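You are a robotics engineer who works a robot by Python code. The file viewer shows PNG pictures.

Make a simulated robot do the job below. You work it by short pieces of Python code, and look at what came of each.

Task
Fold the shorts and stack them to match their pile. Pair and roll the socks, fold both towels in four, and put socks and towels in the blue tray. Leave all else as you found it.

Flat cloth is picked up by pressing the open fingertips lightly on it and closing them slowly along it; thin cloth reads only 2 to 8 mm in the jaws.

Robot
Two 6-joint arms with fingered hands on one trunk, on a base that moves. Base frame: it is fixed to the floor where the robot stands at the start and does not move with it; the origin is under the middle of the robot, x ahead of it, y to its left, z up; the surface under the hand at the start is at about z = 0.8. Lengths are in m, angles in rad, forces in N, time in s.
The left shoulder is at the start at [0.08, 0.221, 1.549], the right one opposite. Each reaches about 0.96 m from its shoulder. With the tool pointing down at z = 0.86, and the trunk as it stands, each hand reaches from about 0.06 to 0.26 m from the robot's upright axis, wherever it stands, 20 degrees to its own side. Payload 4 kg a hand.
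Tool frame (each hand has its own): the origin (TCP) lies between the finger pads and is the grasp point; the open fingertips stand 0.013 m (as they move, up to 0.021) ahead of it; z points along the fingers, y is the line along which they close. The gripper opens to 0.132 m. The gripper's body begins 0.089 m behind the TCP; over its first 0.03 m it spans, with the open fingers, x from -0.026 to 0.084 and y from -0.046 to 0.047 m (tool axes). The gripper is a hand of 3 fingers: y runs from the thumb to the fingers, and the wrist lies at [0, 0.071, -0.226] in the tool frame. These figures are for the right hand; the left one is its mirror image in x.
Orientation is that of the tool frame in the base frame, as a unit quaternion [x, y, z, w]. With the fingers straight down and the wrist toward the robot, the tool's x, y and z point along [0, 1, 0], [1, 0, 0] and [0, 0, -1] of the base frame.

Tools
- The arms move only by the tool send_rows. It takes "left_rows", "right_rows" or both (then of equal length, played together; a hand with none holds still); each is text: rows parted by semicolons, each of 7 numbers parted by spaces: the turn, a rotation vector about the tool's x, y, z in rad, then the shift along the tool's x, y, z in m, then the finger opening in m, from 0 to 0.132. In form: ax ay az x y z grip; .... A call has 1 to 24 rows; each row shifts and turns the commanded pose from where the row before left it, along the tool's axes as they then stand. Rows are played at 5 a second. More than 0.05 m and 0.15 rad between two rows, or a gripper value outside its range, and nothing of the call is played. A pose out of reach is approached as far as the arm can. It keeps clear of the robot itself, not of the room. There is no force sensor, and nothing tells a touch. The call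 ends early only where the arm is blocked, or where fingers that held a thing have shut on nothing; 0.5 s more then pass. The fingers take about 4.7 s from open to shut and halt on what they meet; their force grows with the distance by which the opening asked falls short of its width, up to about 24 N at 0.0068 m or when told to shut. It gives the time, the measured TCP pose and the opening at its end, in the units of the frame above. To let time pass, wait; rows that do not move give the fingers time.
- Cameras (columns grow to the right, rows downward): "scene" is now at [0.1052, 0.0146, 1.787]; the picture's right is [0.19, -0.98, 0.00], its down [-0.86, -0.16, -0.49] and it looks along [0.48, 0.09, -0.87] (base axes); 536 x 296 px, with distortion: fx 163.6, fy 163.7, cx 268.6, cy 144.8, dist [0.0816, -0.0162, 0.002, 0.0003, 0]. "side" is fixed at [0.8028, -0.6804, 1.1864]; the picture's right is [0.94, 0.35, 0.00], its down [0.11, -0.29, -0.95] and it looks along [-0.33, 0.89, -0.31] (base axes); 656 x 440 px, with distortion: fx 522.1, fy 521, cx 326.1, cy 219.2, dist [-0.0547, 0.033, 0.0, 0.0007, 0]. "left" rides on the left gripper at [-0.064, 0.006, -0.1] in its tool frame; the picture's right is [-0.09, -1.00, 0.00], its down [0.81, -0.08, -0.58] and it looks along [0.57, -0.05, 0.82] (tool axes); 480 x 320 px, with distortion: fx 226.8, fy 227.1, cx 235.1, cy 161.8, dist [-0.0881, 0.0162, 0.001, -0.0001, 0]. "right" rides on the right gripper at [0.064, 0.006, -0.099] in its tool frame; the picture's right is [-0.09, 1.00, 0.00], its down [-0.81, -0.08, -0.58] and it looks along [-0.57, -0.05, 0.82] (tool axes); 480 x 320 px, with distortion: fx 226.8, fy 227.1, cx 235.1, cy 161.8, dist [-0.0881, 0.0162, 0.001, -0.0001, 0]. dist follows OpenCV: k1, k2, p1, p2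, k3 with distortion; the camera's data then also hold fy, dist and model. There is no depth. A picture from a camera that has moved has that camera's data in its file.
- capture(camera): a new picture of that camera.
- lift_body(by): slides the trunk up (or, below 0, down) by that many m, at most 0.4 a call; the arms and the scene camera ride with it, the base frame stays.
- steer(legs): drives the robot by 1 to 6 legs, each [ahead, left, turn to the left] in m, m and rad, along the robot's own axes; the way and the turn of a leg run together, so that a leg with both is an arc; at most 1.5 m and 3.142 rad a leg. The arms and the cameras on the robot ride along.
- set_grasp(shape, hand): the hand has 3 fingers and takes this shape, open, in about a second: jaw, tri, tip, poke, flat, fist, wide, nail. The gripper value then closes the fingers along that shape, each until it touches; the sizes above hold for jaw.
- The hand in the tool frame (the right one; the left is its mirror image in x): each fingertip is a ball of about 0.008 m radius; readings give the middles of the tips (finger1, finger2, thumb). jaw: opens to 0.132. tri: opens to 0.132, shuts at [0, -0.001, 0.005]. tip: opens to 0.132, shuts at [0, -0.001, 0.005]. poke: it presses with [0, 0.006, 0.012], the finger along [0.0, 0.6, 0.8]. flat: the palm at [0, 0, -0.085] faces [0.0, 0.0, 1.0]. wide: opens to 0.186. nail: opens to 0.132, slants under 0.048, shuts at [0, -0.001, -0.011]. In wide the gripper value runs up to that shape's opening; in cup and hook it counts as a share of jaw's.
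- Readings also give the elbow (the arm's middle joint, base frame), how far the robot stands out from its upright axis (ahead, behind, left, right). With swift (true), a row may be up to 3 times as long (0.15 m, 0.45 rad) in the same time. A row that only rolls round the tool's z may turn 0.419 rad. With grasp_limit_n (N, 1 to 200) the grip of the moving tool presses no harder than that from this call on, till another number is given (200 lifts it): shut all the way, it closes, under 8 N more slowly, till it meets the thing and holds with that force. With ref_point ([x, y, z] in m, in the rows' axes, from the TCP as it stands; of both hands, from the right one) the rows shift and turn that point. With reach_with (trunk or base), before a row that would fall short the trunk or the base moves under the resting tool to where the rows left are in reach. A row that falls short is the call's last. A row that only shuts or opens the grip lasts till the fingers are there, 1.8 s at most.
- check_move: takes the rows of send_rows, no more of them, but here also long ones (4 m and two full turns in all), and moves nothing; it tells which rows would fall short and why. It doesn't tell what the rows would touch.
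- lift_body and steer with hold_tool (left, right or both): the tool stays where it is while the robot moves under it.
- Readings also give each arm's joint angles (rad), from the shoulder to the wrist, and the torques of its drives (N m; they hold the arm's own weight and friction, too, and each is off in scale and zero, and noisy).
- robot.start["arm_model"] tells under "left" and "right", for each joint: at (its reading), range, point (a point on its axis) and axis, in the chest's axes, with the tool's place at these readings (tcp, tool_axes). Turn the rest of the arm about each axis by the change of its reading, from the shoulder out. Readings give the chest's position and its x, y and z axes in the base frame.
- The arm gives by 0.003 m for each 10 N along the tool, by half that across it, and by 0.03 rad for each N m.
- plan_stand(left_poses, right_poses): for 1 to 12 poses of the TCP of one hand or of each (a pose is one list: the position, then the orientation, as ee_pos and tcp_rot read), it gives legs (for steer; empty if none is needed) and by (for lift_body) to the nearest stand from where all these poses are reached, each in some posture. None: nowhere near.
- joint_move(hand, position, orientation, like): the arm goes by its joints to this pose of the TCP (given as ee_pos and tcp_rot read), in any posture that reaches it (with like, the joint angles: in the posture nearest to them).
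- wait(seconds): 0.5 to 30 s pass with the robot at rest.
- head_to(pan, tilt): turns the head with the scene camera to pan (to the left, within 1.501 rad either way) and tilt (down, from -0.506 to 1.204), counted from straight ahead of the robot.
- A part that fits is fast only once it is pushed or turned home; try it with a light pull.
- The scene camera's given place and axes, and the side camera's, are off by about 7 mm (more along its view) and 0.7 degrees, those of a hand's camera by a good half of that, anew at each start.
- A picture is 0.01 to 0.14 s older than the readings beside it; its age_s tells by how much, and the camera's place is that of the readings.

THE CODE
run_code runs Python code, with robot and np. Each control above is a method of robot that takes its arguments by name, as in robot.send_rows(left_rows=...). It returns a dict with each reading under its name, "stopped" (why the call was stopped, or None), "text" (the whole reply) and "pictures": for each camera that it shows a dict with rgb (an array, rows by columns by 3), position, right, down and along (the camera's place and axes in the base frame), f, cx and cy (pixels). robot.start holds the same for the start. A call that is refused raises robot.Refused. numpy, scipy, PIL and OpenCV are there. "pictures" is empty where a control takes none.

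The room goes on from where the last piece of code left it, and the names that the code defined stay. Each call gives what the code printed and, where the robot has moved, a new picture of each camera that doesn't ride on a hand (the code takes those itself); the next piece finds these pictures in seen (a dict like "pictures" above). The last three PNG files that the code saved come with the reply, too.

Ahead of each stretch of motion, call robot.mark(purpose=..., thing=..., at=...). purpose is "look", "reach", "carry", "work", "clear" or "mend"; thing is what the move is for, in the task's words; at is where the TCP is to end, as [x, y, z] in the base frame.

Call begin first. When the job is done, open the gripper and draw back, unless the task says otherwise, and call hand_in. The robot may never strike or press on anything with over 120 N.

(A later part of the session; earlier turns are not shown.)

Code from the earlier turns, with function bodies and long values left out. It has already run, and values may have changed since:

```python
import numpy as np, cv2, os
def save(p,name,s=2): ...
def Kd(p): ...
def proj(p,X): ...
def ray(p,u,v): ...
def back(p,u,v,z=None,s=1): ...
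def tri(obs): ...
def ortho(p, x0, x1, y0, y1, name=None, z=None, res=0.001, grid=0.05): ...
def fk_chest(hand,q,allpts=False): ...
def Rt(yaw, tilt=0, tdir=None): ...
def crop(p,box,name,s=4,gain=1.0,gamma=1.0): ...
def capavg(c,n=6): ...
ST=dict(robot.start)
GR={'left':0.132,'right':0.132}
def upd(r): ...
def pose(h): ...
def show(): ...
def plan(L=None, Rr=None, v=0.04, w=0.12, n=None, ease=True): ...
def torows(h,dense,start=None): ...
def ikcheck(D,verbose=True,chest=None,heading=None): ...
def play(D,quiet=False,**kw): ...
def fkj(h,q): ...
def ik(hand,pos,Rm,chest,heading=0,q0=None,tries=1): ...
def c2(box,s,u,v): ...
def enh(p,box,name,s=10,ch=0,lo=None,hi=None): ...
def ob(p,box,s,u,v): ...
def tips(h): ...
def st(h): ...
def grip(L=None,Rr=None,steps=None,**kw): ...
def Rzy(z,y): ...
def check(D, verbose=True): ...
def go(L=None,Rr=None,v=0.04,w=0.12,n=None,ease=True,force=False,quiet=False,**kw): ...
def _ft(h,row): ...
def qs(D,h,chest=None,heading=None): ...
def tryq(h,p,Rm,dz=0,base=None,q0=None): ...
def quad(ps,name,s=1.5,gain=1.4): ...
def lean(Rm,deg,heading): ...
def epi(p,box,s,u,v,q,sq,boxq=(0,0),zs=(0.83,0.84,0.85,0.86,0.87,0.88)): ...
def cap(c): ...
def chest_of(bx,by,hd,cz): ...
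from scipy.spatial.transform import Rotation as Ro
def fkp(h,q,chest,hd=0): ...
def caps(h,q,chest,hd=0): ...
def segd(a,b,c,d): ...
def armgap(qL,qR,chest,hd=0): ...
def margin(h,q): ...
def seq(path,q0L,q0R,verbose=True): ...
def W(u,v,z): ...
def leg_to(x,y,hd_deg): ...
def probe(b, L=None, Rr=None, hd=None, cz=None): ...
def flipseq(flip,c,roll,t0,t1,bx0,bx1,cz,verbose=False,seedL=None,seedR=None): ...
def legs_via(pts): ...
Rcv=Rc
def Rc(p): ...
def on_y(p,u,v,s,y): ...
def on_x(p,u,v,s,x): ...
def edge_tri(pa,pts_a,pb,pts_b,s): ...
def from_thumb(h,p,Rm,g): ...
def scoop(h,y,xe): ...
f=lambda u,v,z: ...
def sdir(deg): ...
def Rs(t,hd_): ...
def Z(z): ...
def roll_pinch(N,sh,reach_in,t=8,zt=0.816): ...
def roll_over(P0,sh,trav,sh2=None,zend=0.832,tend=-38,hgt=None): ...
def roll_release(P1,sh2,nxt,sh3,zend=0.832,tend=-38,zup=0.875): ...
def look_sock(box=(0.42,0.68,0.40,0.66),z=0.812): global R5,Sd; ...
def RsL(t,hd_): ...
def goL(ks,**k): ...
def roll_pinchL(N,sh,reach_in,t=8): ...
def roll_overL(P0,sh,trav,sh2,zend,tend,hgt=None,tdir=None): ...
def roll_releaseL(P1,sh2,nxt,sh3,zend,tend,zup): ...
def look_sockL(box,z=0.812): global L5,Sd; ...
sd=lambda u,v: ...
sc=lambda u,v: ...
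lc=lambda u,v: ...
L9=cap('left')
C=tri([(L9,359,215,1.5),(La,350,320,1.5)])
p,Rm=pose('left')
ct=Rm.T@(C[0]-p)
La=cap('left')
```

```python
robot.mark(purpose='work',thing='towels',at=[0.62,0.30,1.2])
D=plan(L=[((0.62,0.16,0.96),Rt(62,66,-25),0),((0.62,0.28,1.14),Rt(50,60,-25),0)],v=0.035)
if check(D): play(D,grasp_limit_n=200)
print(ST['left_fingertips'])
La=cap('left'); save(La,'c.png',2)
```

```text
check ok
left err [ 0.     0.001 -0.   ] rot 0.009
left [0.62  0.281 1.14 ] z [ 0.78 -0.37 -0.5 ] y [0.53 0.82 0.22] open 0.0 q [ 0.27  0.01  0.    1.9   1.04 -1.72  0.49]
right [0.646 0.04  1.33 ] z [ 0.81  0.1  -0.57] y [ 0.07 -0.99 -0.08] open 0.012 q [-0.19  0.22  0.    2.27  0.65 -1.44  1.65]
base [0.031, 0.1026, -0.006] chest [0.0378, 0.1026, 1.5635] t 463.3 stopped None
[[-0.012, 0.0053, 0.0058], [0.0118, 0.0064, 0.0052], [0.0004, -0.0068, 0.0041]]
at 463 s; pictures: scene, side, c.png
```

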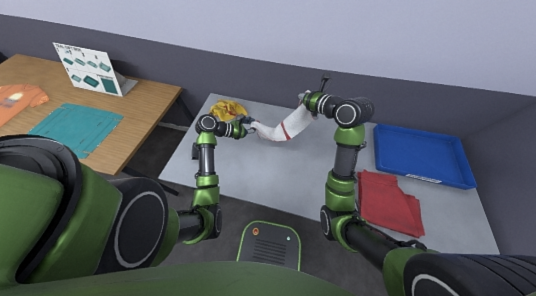

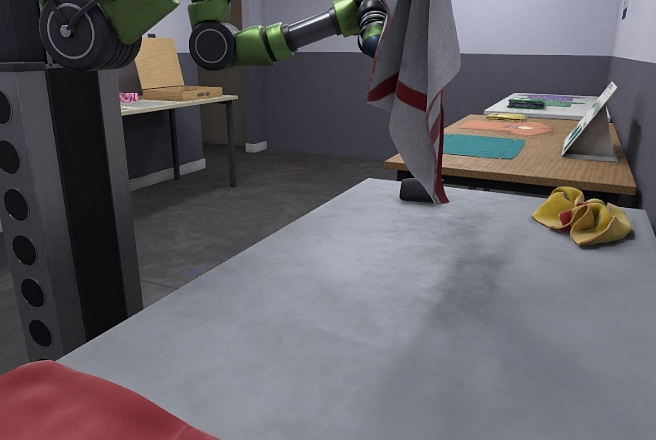

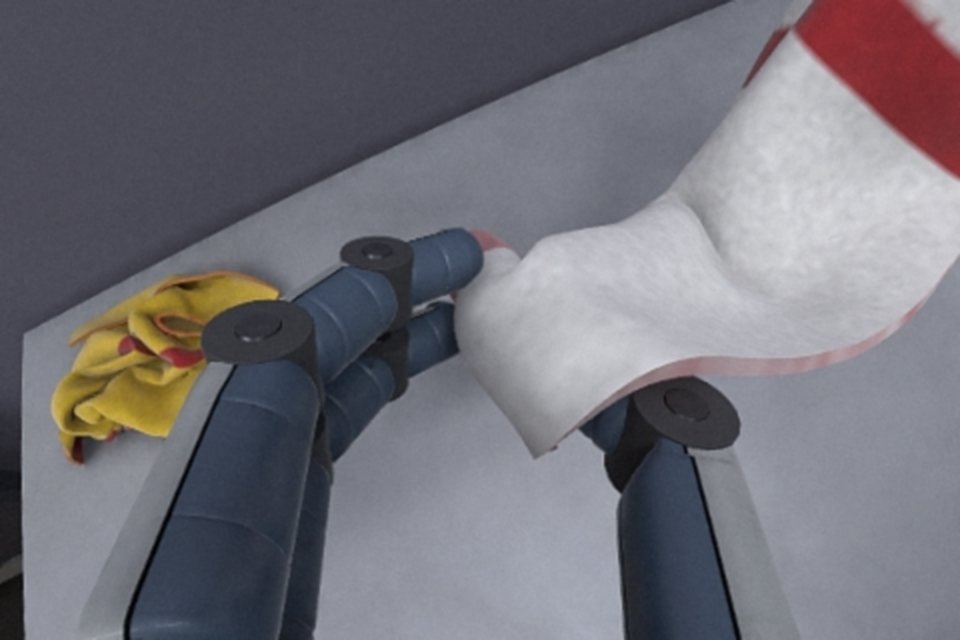

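```python
go(L=[((0.645,0.25,1.28),Rt(55,62,-20),0),((0.66,0.16,1.385),Rt(62,66,-15),0)],Rr=[((0.64,0.0,1.18),Rt(-88,52,8),0),((0.635,0.03,1.04),Rt(-88,50,12),0)],v=0.035,quiet=True)
La=cap('left')
grip(Rr=[0.035])
go(Rr=[((0.585,-0.03,1.04),Rt(-88,55,15),0.045),((0.53,-0.10,1.05),Rt(-85,65,25),0.05)],v=0.035,quiet=True); show()
Sd=capavg('side',2); L7=cap('left'); R7=cap('right'); quad([La,L7],'c.png'); S7=capavg('scene',3); save(R7,'a.png',2); crop(Sd,(280,0,520,330),'b.png',s=3,gain=1.3)
```

```text
check ok
check ok
left [0.66  0.158 1.385] z [ 0.88 -0.23 -0.4 ] y [0.34 0.92 0.21] open 0.0 q [-0.12  0.33  0.    2.26  0.78 -1.65  1.25]
right [ 0.53  -0.1    1.051] z [ 0.82  0.38 -0.42] y [ 0.26 -0.91 -0.31] open 0.0488 q [ 0.48 -0.26  0.    1.74  1.45 -1.56  0.45]
base [0.031, 0.1026, -0.006] chest [0.0371, 0.1016, 1.5635] t 471.5 stopped None
at 472 s; pictures: scene, side, c.png, a.png, b.png
```

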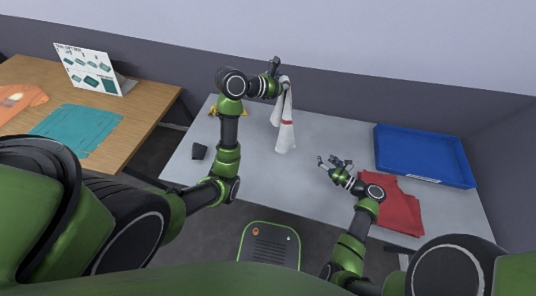

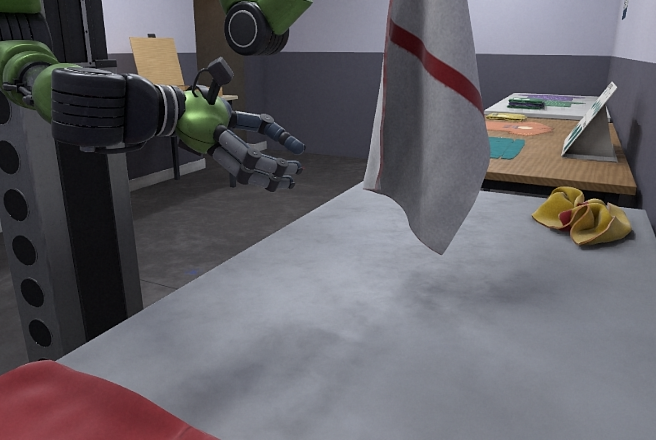

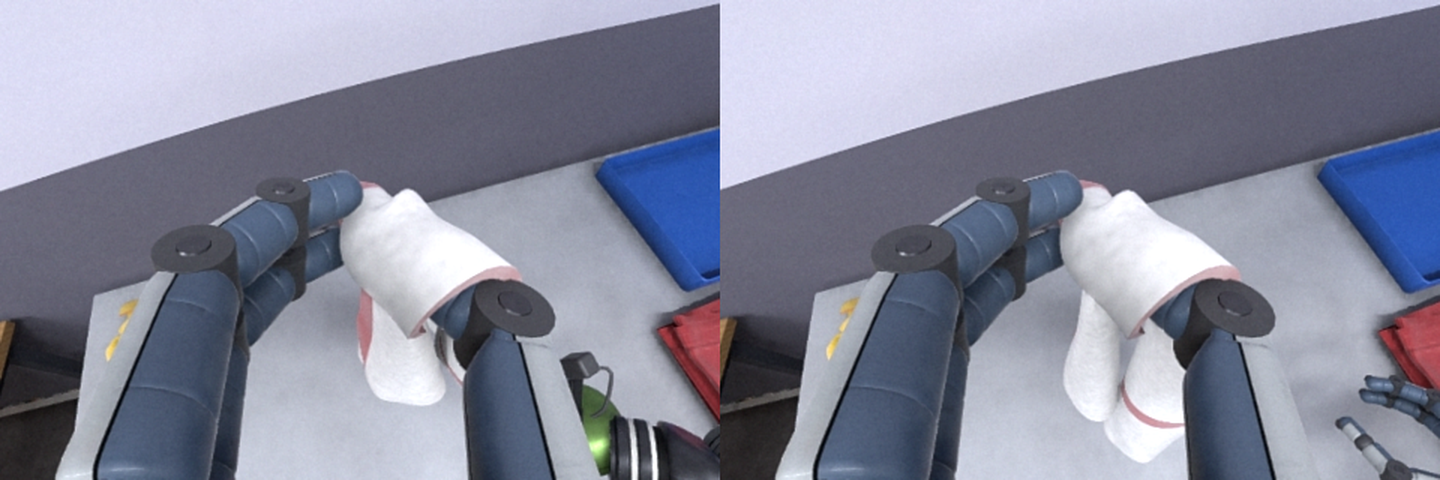

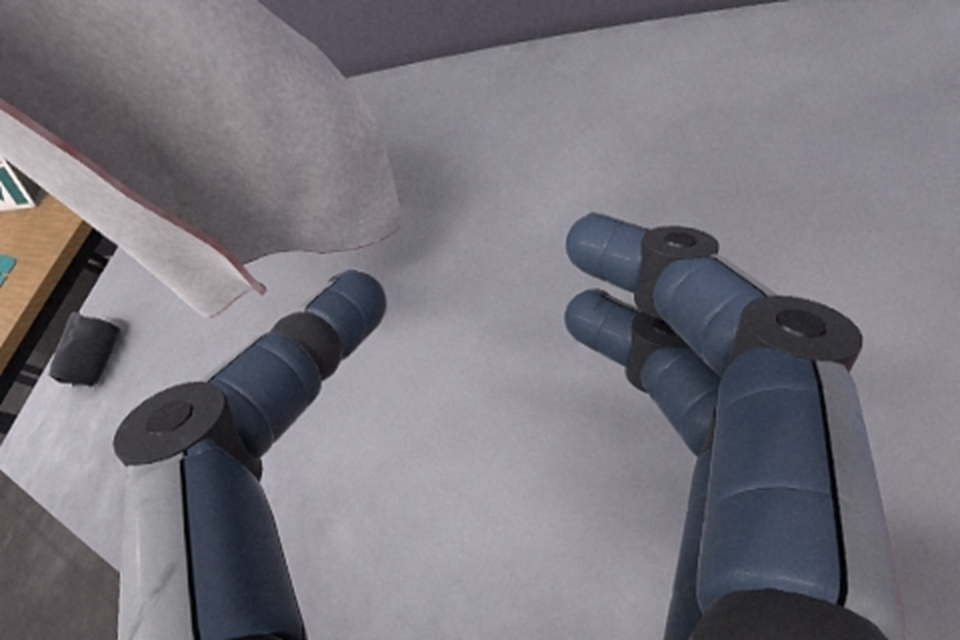

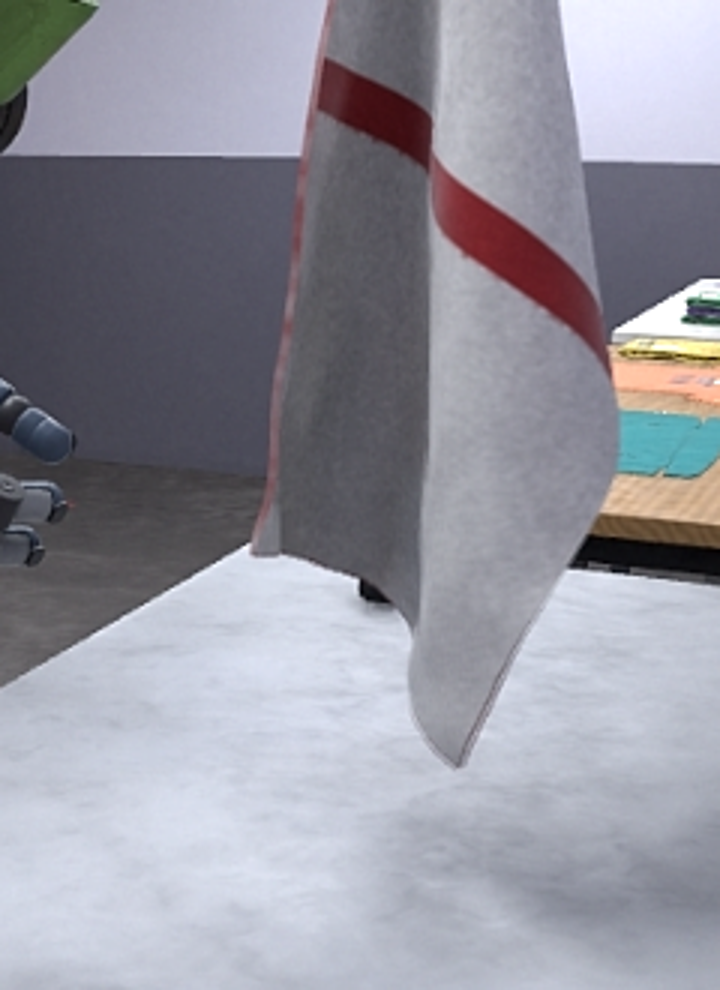

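```python
Sd=capavg('side',2); R7=capavg('right',2); S7=capavg('scene',3)
crop(R7,(0,40,240,200),'a.png',s=4,gain=1.2); crop(Sd,(330,100,510,270),'b.png',s=5,gain=1.3)
```

```text
at 475 s; pictures: a.png, b.png
```

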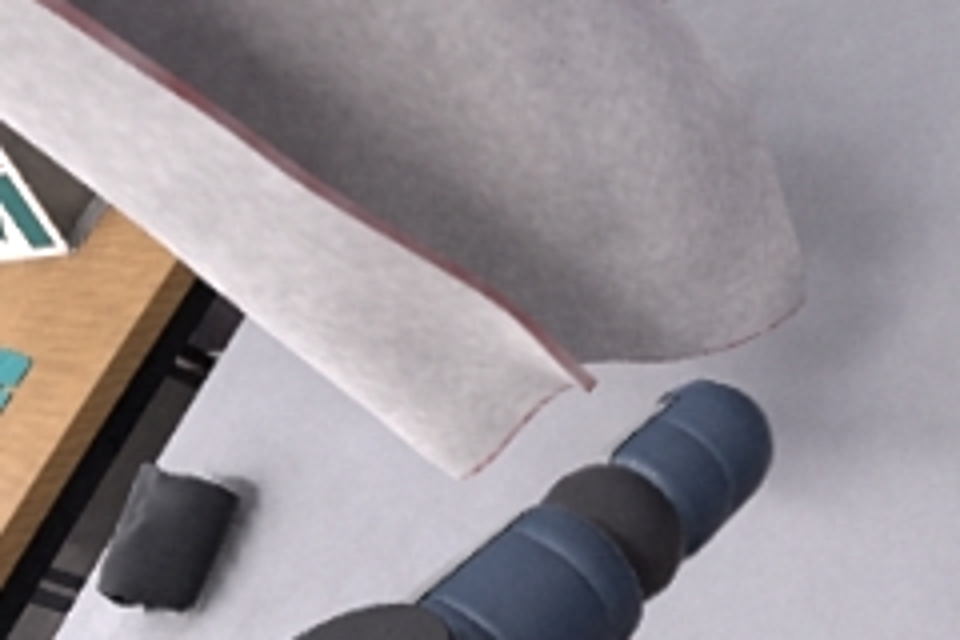

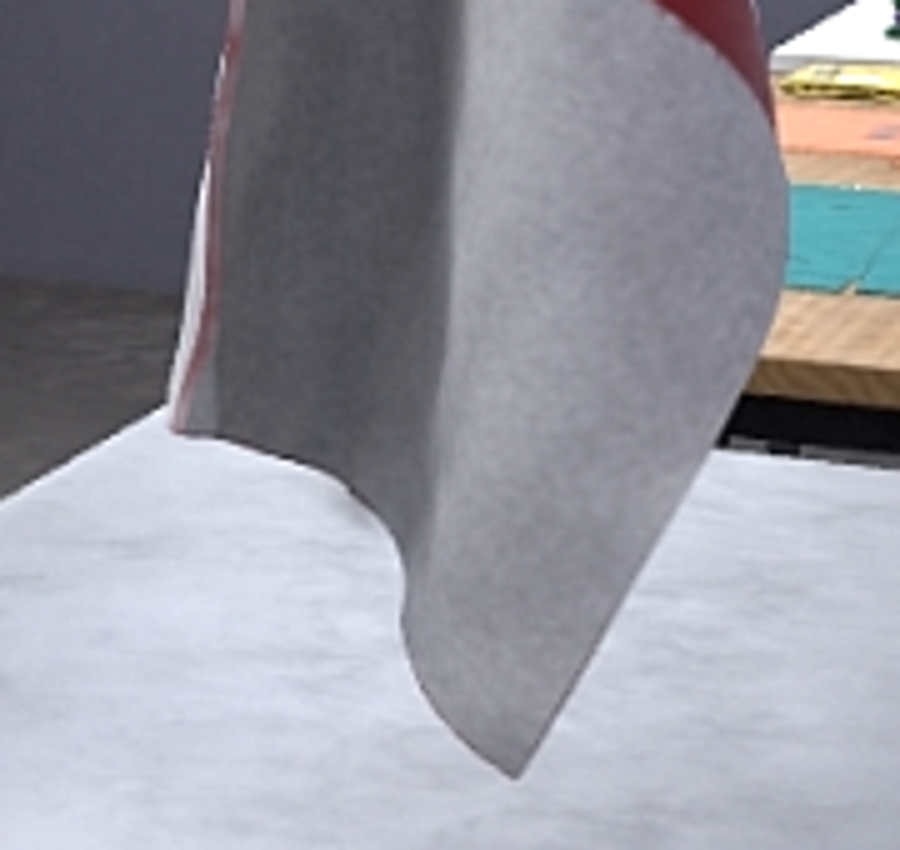

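```python
rc=lambda u,v:(R7,u,160+v,4); sd=lambda u,v:(Sd,1650+u,500+v,5)
print('C1',tri([rc(592,388),sd(176,432)]))
print('bend',tri([rc(465,477),sd(170,408)]))
print('C2',tri([rc(803,300),sd(517,778)]))
print('edge up',tri([rc(490,292),sd(207,330)]))
```

```text
C1 (array([0.58 , 0.054, 0.984]), [0.0019, 0.0019])
bend (array([0.558, 0.115, 0.973]), [0.0007, 0.0007])
C2 (array([0.687, 0.079, 0.878]), [0.0039, 0.0039])
edge up (array([0.588, 0.062, 1.017]), [0.0048, 0.0048])
at 475 s; pictures: none, as the robot has not moved
```

```python
robot.mark(purpose='reach',thing='towels',at=[0.583,0.083,1.007])
RRc=Rt(-35,58,55)
tg=np.array([0.583,0.083,1.007]); pre=tg-RRc[:,2]*0.075
D=plan(Rr=[(pre,RRc,0.05),(tg,RRc,0.045)],v=0.03); print(ikcheck(D),check(D))
go(Rr=[(pre,RRc,0.05)],v=0.03,w=0.13,quiet=True)
R8=cap('right'); Sd8=cap('side'); save(R8,'a.png',2); crop(Sd8,(300,100,510,270),'b.png',s=5,gain=1.3)
```

```text
right rows 10 bad [] margin 0.16 (5, 6) maxstep 0.12 end q [-0.02  0.12  0.    1.35  1.14 -1.67  0.23]
check ok
True True
check ok
at 477 s; pictures: scene, side, a.png, b.png
```

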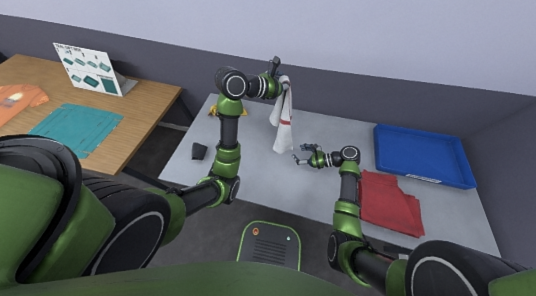

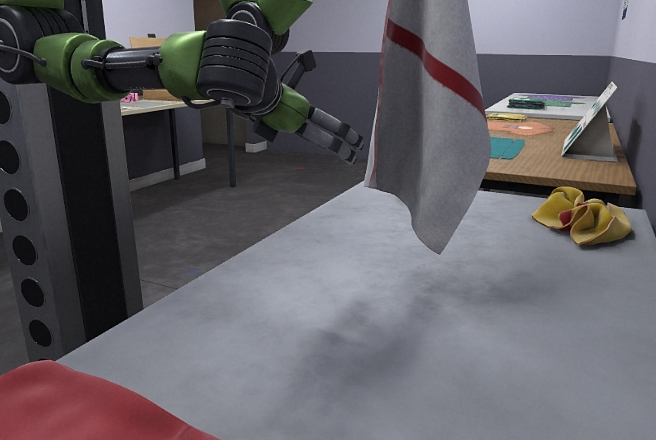

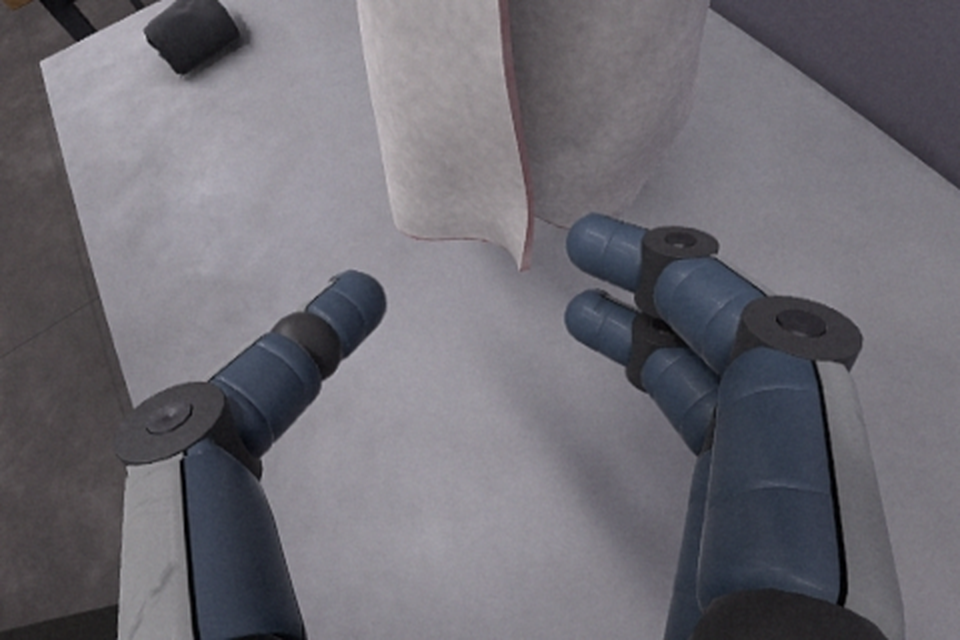

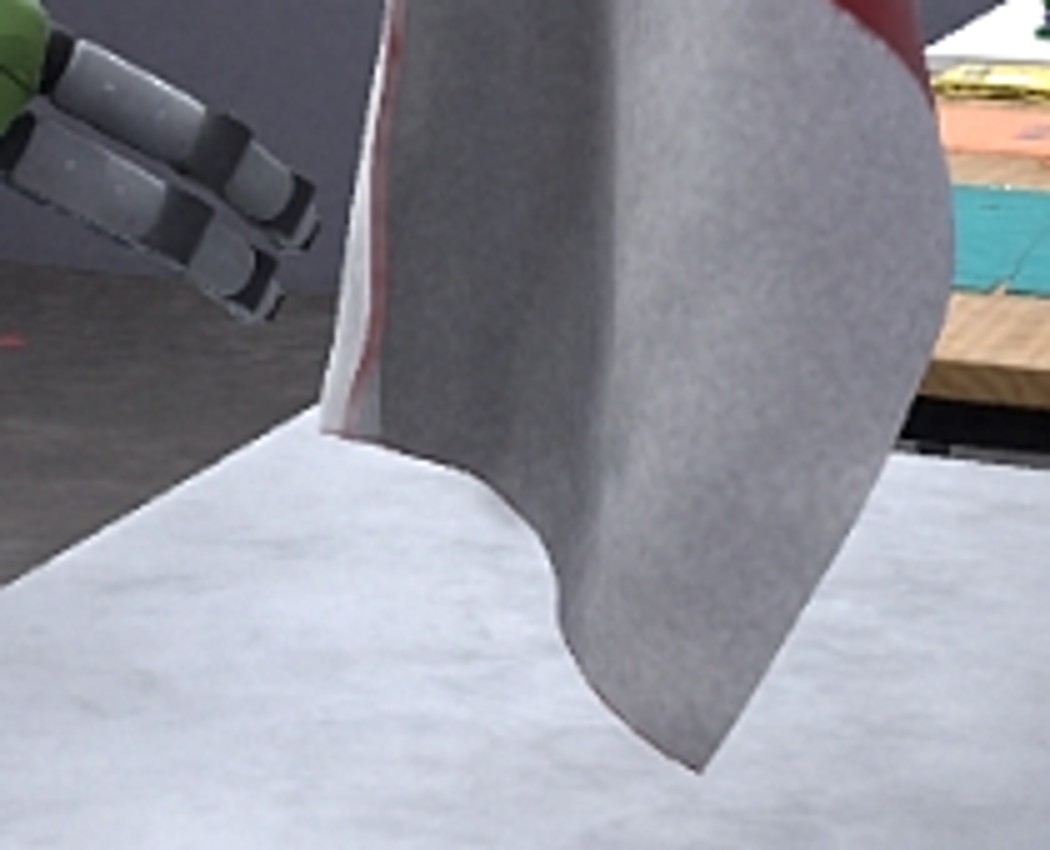

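```python
C=tri([(R8,524,269,2),(Sd8,1500+345,500+435,5)]); print(C)
tg=C[0]+sdir(55)*0.024+Z(0.022)-RRc[:,1]*0.008; print(tg)
go(Rr=[(tg,RRc,0.046)],v=0.02,quiet=True)
Ra=cap('right')
grip(Rr=[0.02,0]); show(); print(ST['right_fingertips'])
quad([Ra,cap('right')],'c.png'); Sd8=cap('side'); crop(Sd8,(300,100,510,270),'b.png',s=5,gain=1.3)
```

```text
(array([0.586, 0.058, 0.982]), [0.0015, 0.0015])
[0.593 0.082 1.004]
check ok
left [0.66  0.158 1.385] z [ 0.88 -0.23 -0.4 ] y [0.34 0.92 0.21] open 0.0 q [-0.12  0.33  0.    2.26  0.78 -1.65  1.25]
right [0.593 0.082 1.003] z [ 0.49  0.7  -0.53] y [ 0.82 -0.57  0.  ] open 0.0136 q [-0.01  0.14  0.    1.33  1.14 -1.67  0.22]
base [0.031, 0.1026, -0.006] chest [0.0381, 0.1019, 1.5635] t 483.0 stopped None
[[0.012, 0.0105, 0.003], [-0.0129, 0.0085, 0.0021], [0.0001, -0.007, -0.0002]]
at 484 s; pictures: scene, side, c.png, b.png
```

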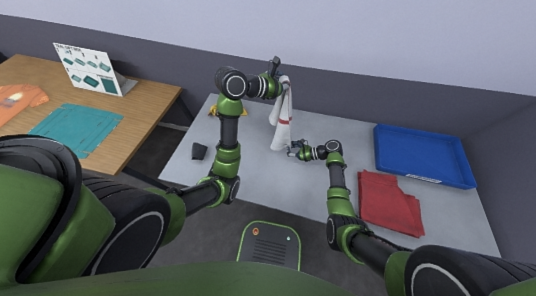

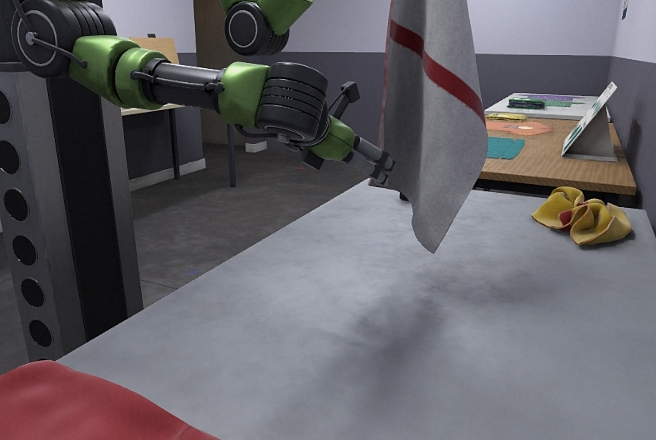

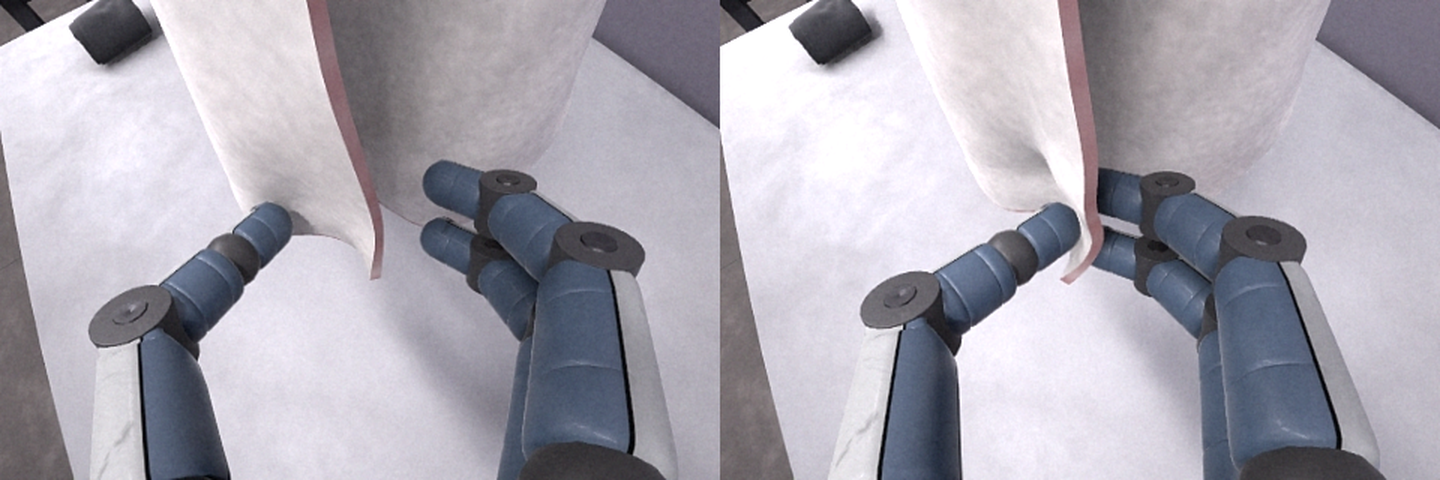

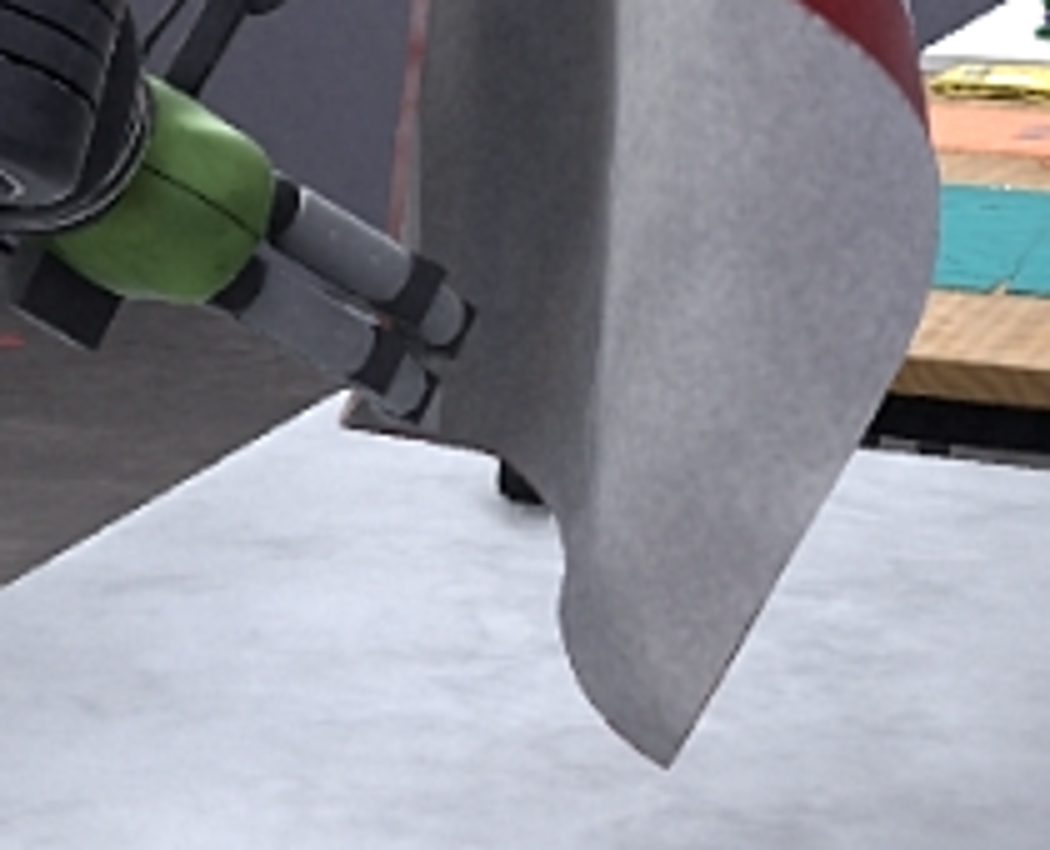

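```python
def Rg(h,t,c,hd=0,flip=False,roll=0): return Ro.from_euler('z',hd+6,degrees=True).as_matrix()@Rcv(h,t,c,roll,flip)
robot.mark(purpose='work',thing='towels',at=[0.68,0.287,1.2])
go(L=[((0.66,0.2,1.36),Rt(48,65,-15),0),((0.67,0.26,1.28),Rt(22,64,-15),0),((0.68,0.285,1.2),Rg('left',63,15),0)],
   Rr=[((0.62,-0.02,1.08),Rt(-28,60,45),0),((0.66,-0.075,1.16),Rt(-12,62,28),0),((0.68,-0.085,1.2),Rg('right',63,15),0)],v=0.035,w=0.13)
S7=capavg('scene',3); crop(S7,(200,50,380,190),'a.png',s=6); quad([cap('left'),cap('right')],'c.png')
```

```text
left rows 13 bad [] margin 0.07 (5, 7) maxstep 0.16 end q [ 0.06  0.17  0.    2.    0.23 -1.79 -0.17]
right rows 13 bad [] margin 0.15 (5, 6) maxstep 0.11 end q [ 0.05  0.17  0.    1.99  0.23 -1.79 -0.18]
check ok
left err [-0.     0.002  0.   ] rot 0.005
right err [-0.001  0.001  0.001] rot 0.004
left [0.68  0.287 1.2  ] z [ 0.86 -0.26 -0.44] y [ 0.46 -0.    0.89] open 0.0 q [ 0.06  0.16  0.    2.02  0.22 -1.8  -0.18]
right [ 0.679 -0.084  1.201] z [ 0.86  0.26 -0.44] y [0.45 0.   0.89] open 0.01 q [ 0.06  0.16  0.    2.01  0.23 -1.79 -0.18]
base [0.031, 0.1026, -0.006] chest [0.038, 0.1021, 1.5635] t 487.3 stopped None
at 488 s; pictures: scene, side, a.png, c.png
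```

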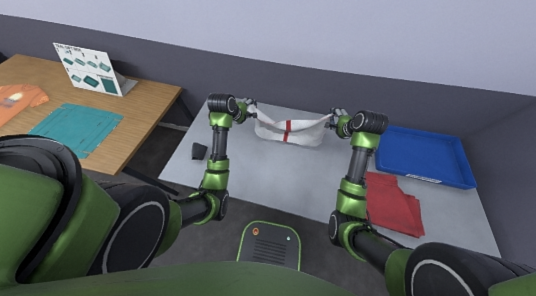

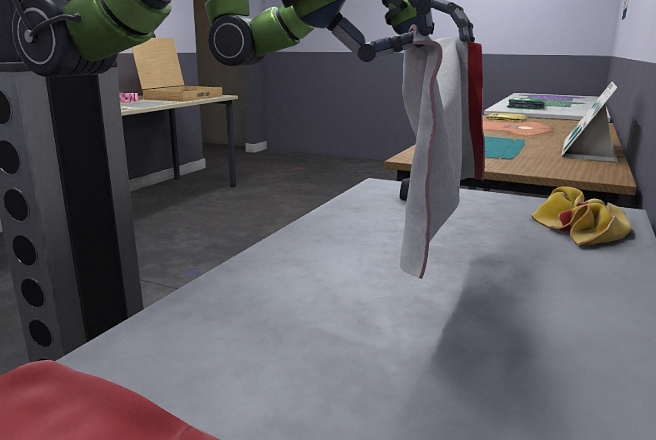

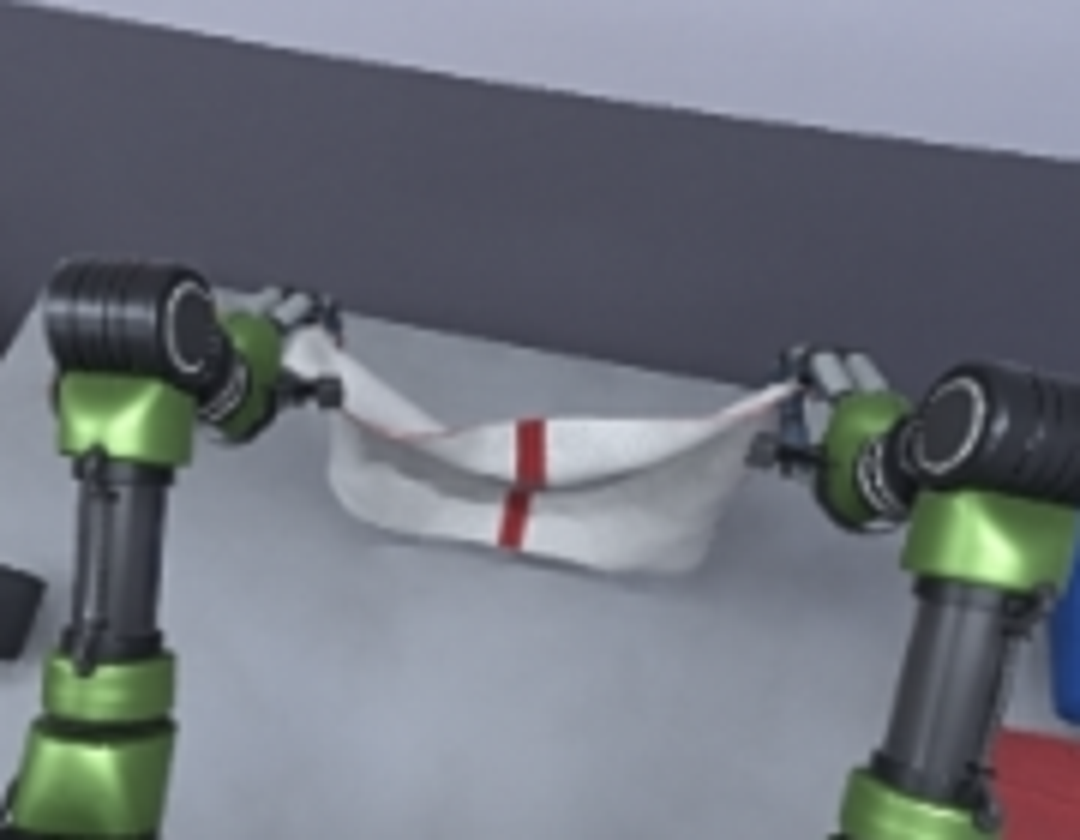

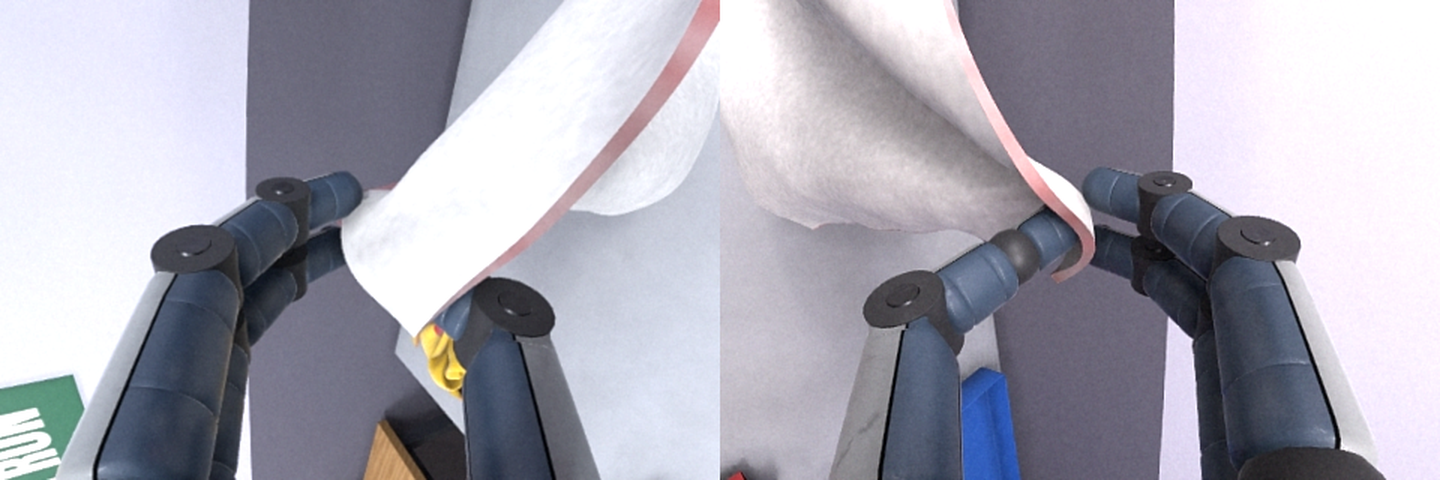

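```python
print(on_x(S7,1200+535,300+488,6,0.66),on_x(S7,1200+510,300+548,6,0.69))
go(L=[((0.68,0.307,1.2),Rg('left',60,15),0)],Rr=[((0.68,-0.104,1.2),Rg('right',60,15),0)],v=0.01)
S7=capavg('scene',3); crop(S7,(200,50,380,190),'a.png',s=6); quad([cap('left'),cap('right')],'c.png')
```

```text
[0.66  0.097 1.045] [0.69  0.11  0.882]
left rows 4 bad [] margin 0.14 (5, 3) maxstep 0.02 end q [ 0.11  0.2   0.    1.98  0.24 -1.86 -0.2 ]
right rows 4 bad [] margin 0.14 (5, 3) maxstep 0.03 end q [ 0.1   0.21  0.    1.97  0.24 -1.86 -0.2 ]
check ok
left err [-0.    -0.     0.001] rot 0.003
right err [-0.    -0.001 -0.   ] rot 0.003
left [0.68  0.307 1.201] z [ 0.84 -0.26 -0.48] y [ 0.5  -0.    0.87] open 0.0 q [ 0.11  0.2   0.    2.    0.25 -1.87 -0.2 ]
right [ 0.68  -0.105  1.2  ] z [ 0.84  0.26 -0.48] y [ 0.5  -0.    0.87] open 0.01 q [ 0.1   0.2   0.    1.99  0.25 -1.87 -0.2 ]
base [0.031, 0.1026, -0.006] chest [0.0381, 0.1021, 1.5635] t 491.6 stopped None
at 492 s; pictures: scene, side, a.png, c.png
```

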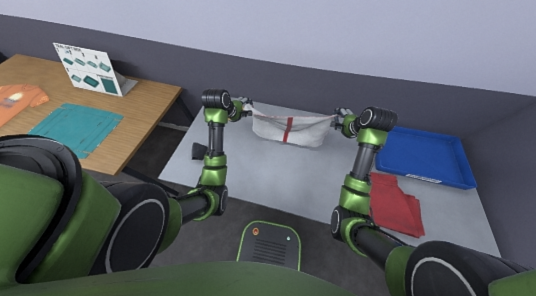

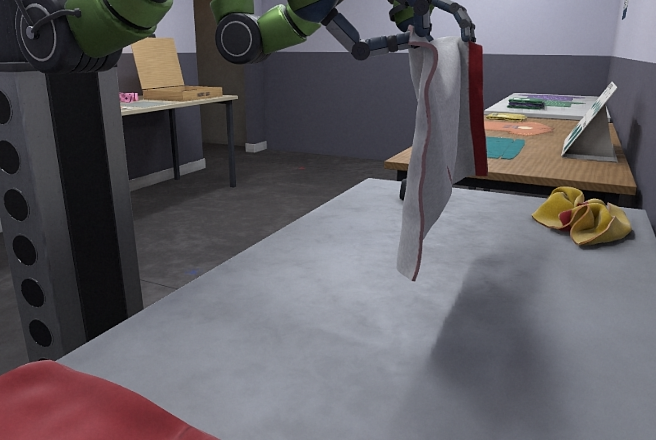

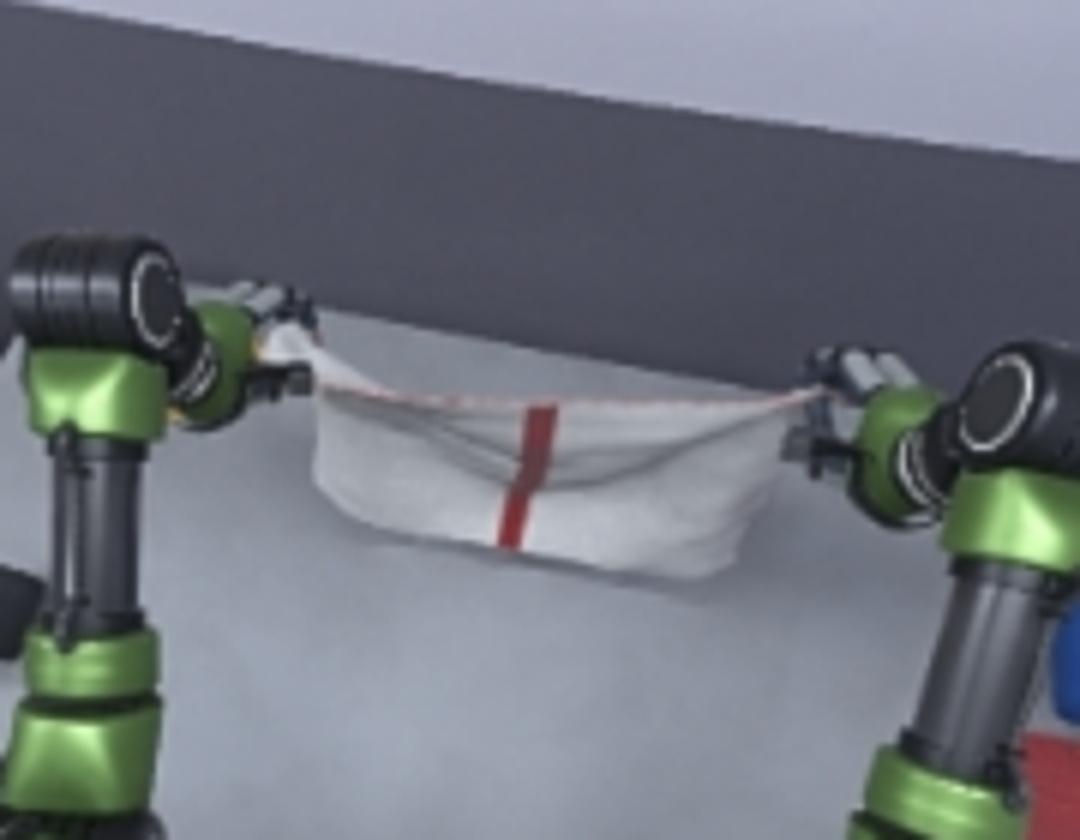

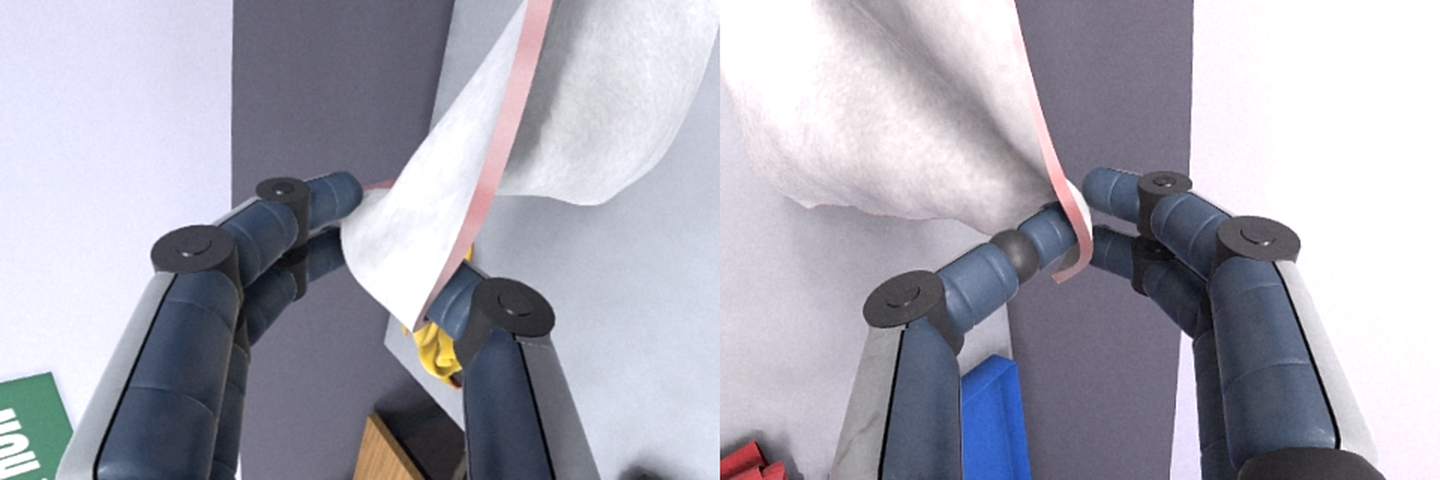

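```python
Sd=capavg('side',2); S7=capavg('scene',4); L7=cap('left'); R7=cap('right')
crop(Sd,(370,0,510,300),'b.png',s=3,gain=1.4); crop(S7,(235,90,355,160),'a.png',s=10); quad([L7,R7],'c.png')
```

```text
at 495 s; pictures: b.png, a.png, c.png
```

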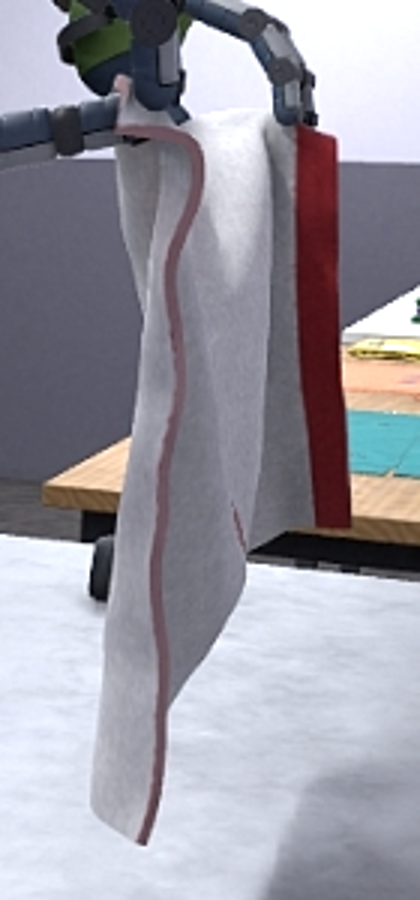

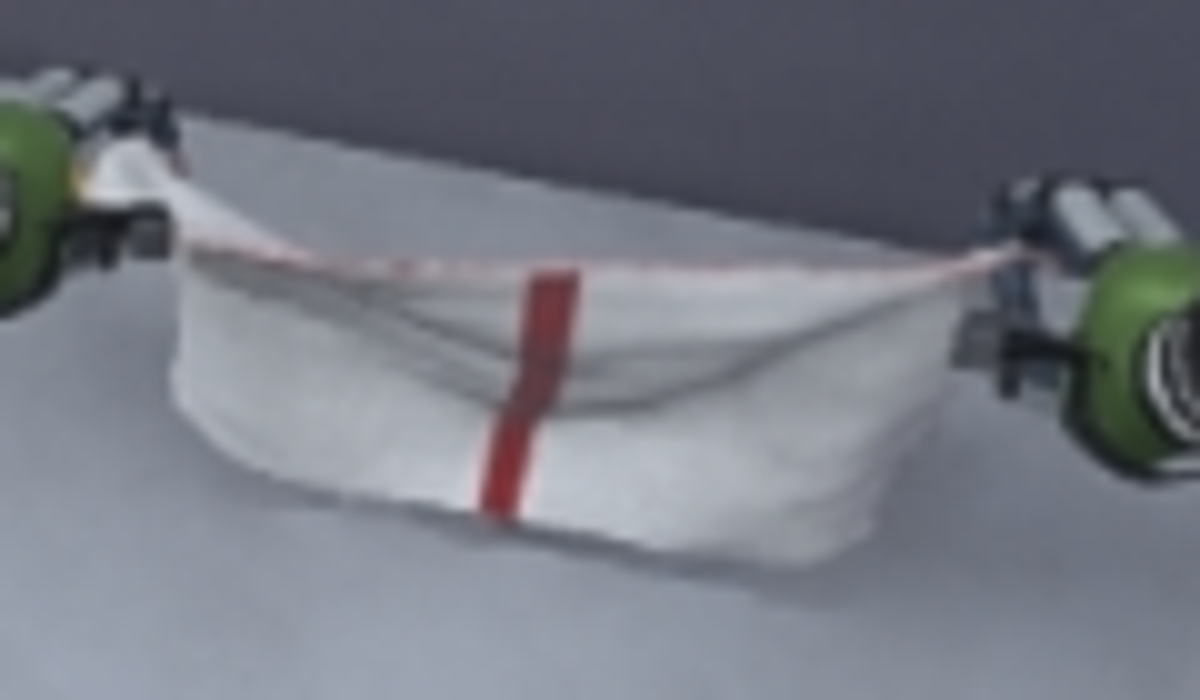

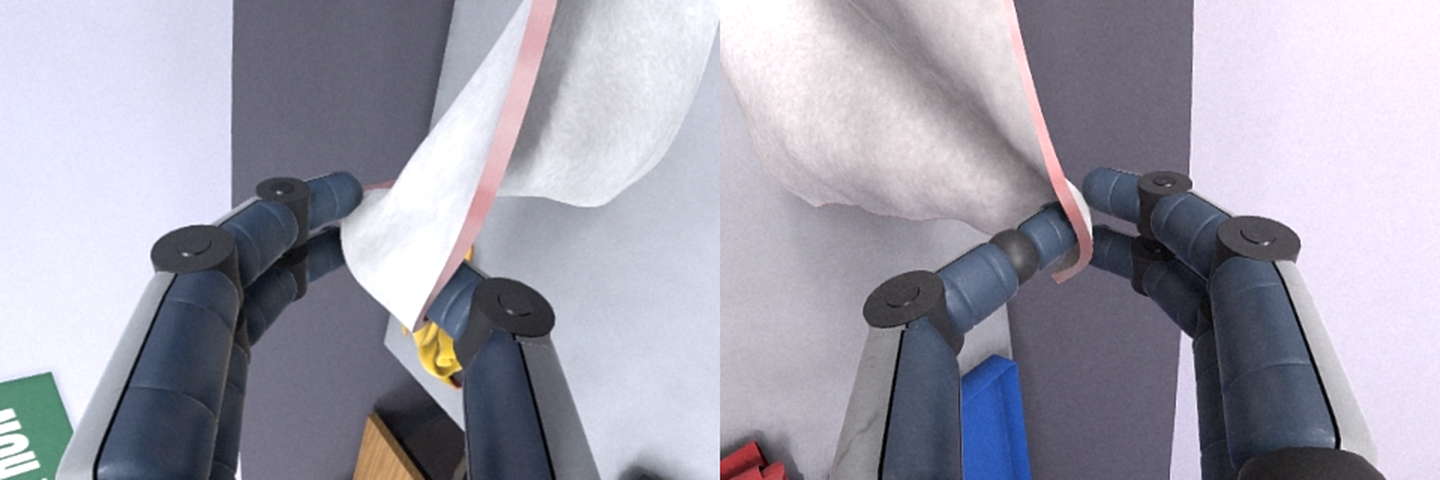

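```python
sd=lambda u,v:(Sd,1110+u,v,3); sc=lambda u,v:(S7,2350+u,900+v,10)
print('R bottom',tri([sd(143,845),sc(868,535)]))
print('R bulge',tri([sd(92,808),sc(810,568)]))
print('L bottom',tri([sd(350,527),sc(176,395)]))
print('mid bottom',tri([sd(245,560),sc(500,520)]))
print([np.round(on_x(Sd,1110+350,527,3,x),3) for x in (0.72,0.73,0.74,0.75)])
```

```text
R bottom (array([ 0.698, -0.112,  0.917]), [0.0, 0.0])
R bulge (array([ 0.669, -0.079,  0.914]), [0.0, 0.0])
L bottom (array([0.725, 0.333, 0.939]), [0.0152, 0.0152])
mid bottom (array([0.674, 0.119, 0.96 ]), [0.0296, 0.0296])
[array([0.72 , 0.616, 0.882]), array([0.73 , 0.459, 0.918]), array([0.74 , 0.303, 0.955]), array([0.75 , 0.146, 0.992])]
at 495 s; pictures: none, as the robot has not moved
```

```python
robot.mark(purpose='work',thing='towels',at=[0.52,-0.2,0.822])
upd(robot.steer(legs=legs_via([(-0.015,0.03,0)])))
HW=0.2065
def TK(x,yc,z,t,dl=(0,0,-0.028),c=12): return ((x+dl[0],yc+HW+dl[1],z+dl[2]),Rg('left',t,c),0),((x,yc-HW,z),Rg('right',t,c),0)
def goT(ks,**k): return go(L=[a for a,b in ks],Rr=[b for a,b in ks],**k)
goT([TK(0.54,0.035,1.15,52,(0,0,-0.015)),TK(0.462,0.04,1.112,44)],v=0.025,quiet=True); show()
S7=capavg('scene',3); crop(S7,(200,80,380,220),'a.png',s=6); quad([cap('left'),cap('right')],'c.png')
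```

```text
check ok
left [0.462 0.245 1.084] z [ 0.68 -0.21 -0.7 ] y [ 0.72 -0.    0.7 ] open 0.0 q [ 0.14 -0.2   0.    2.19  0.18 -1.94 -0.22]
right [ 0.461 -0.168  1.11 ] z [ 0.69  0.21 -0.7 ] y [0.71 0.   0.7 ] open 0.01 q [ 0.09 -0.18  0.    2.25  0.18 -2.   -0.15]
base [-0.0118, 0.0305, -0.004] chest [-0.0093, 0.0303, 1.5635] t 499.4 stopped None
at 500 s; pictures: scene, side, a.png, c.png
```

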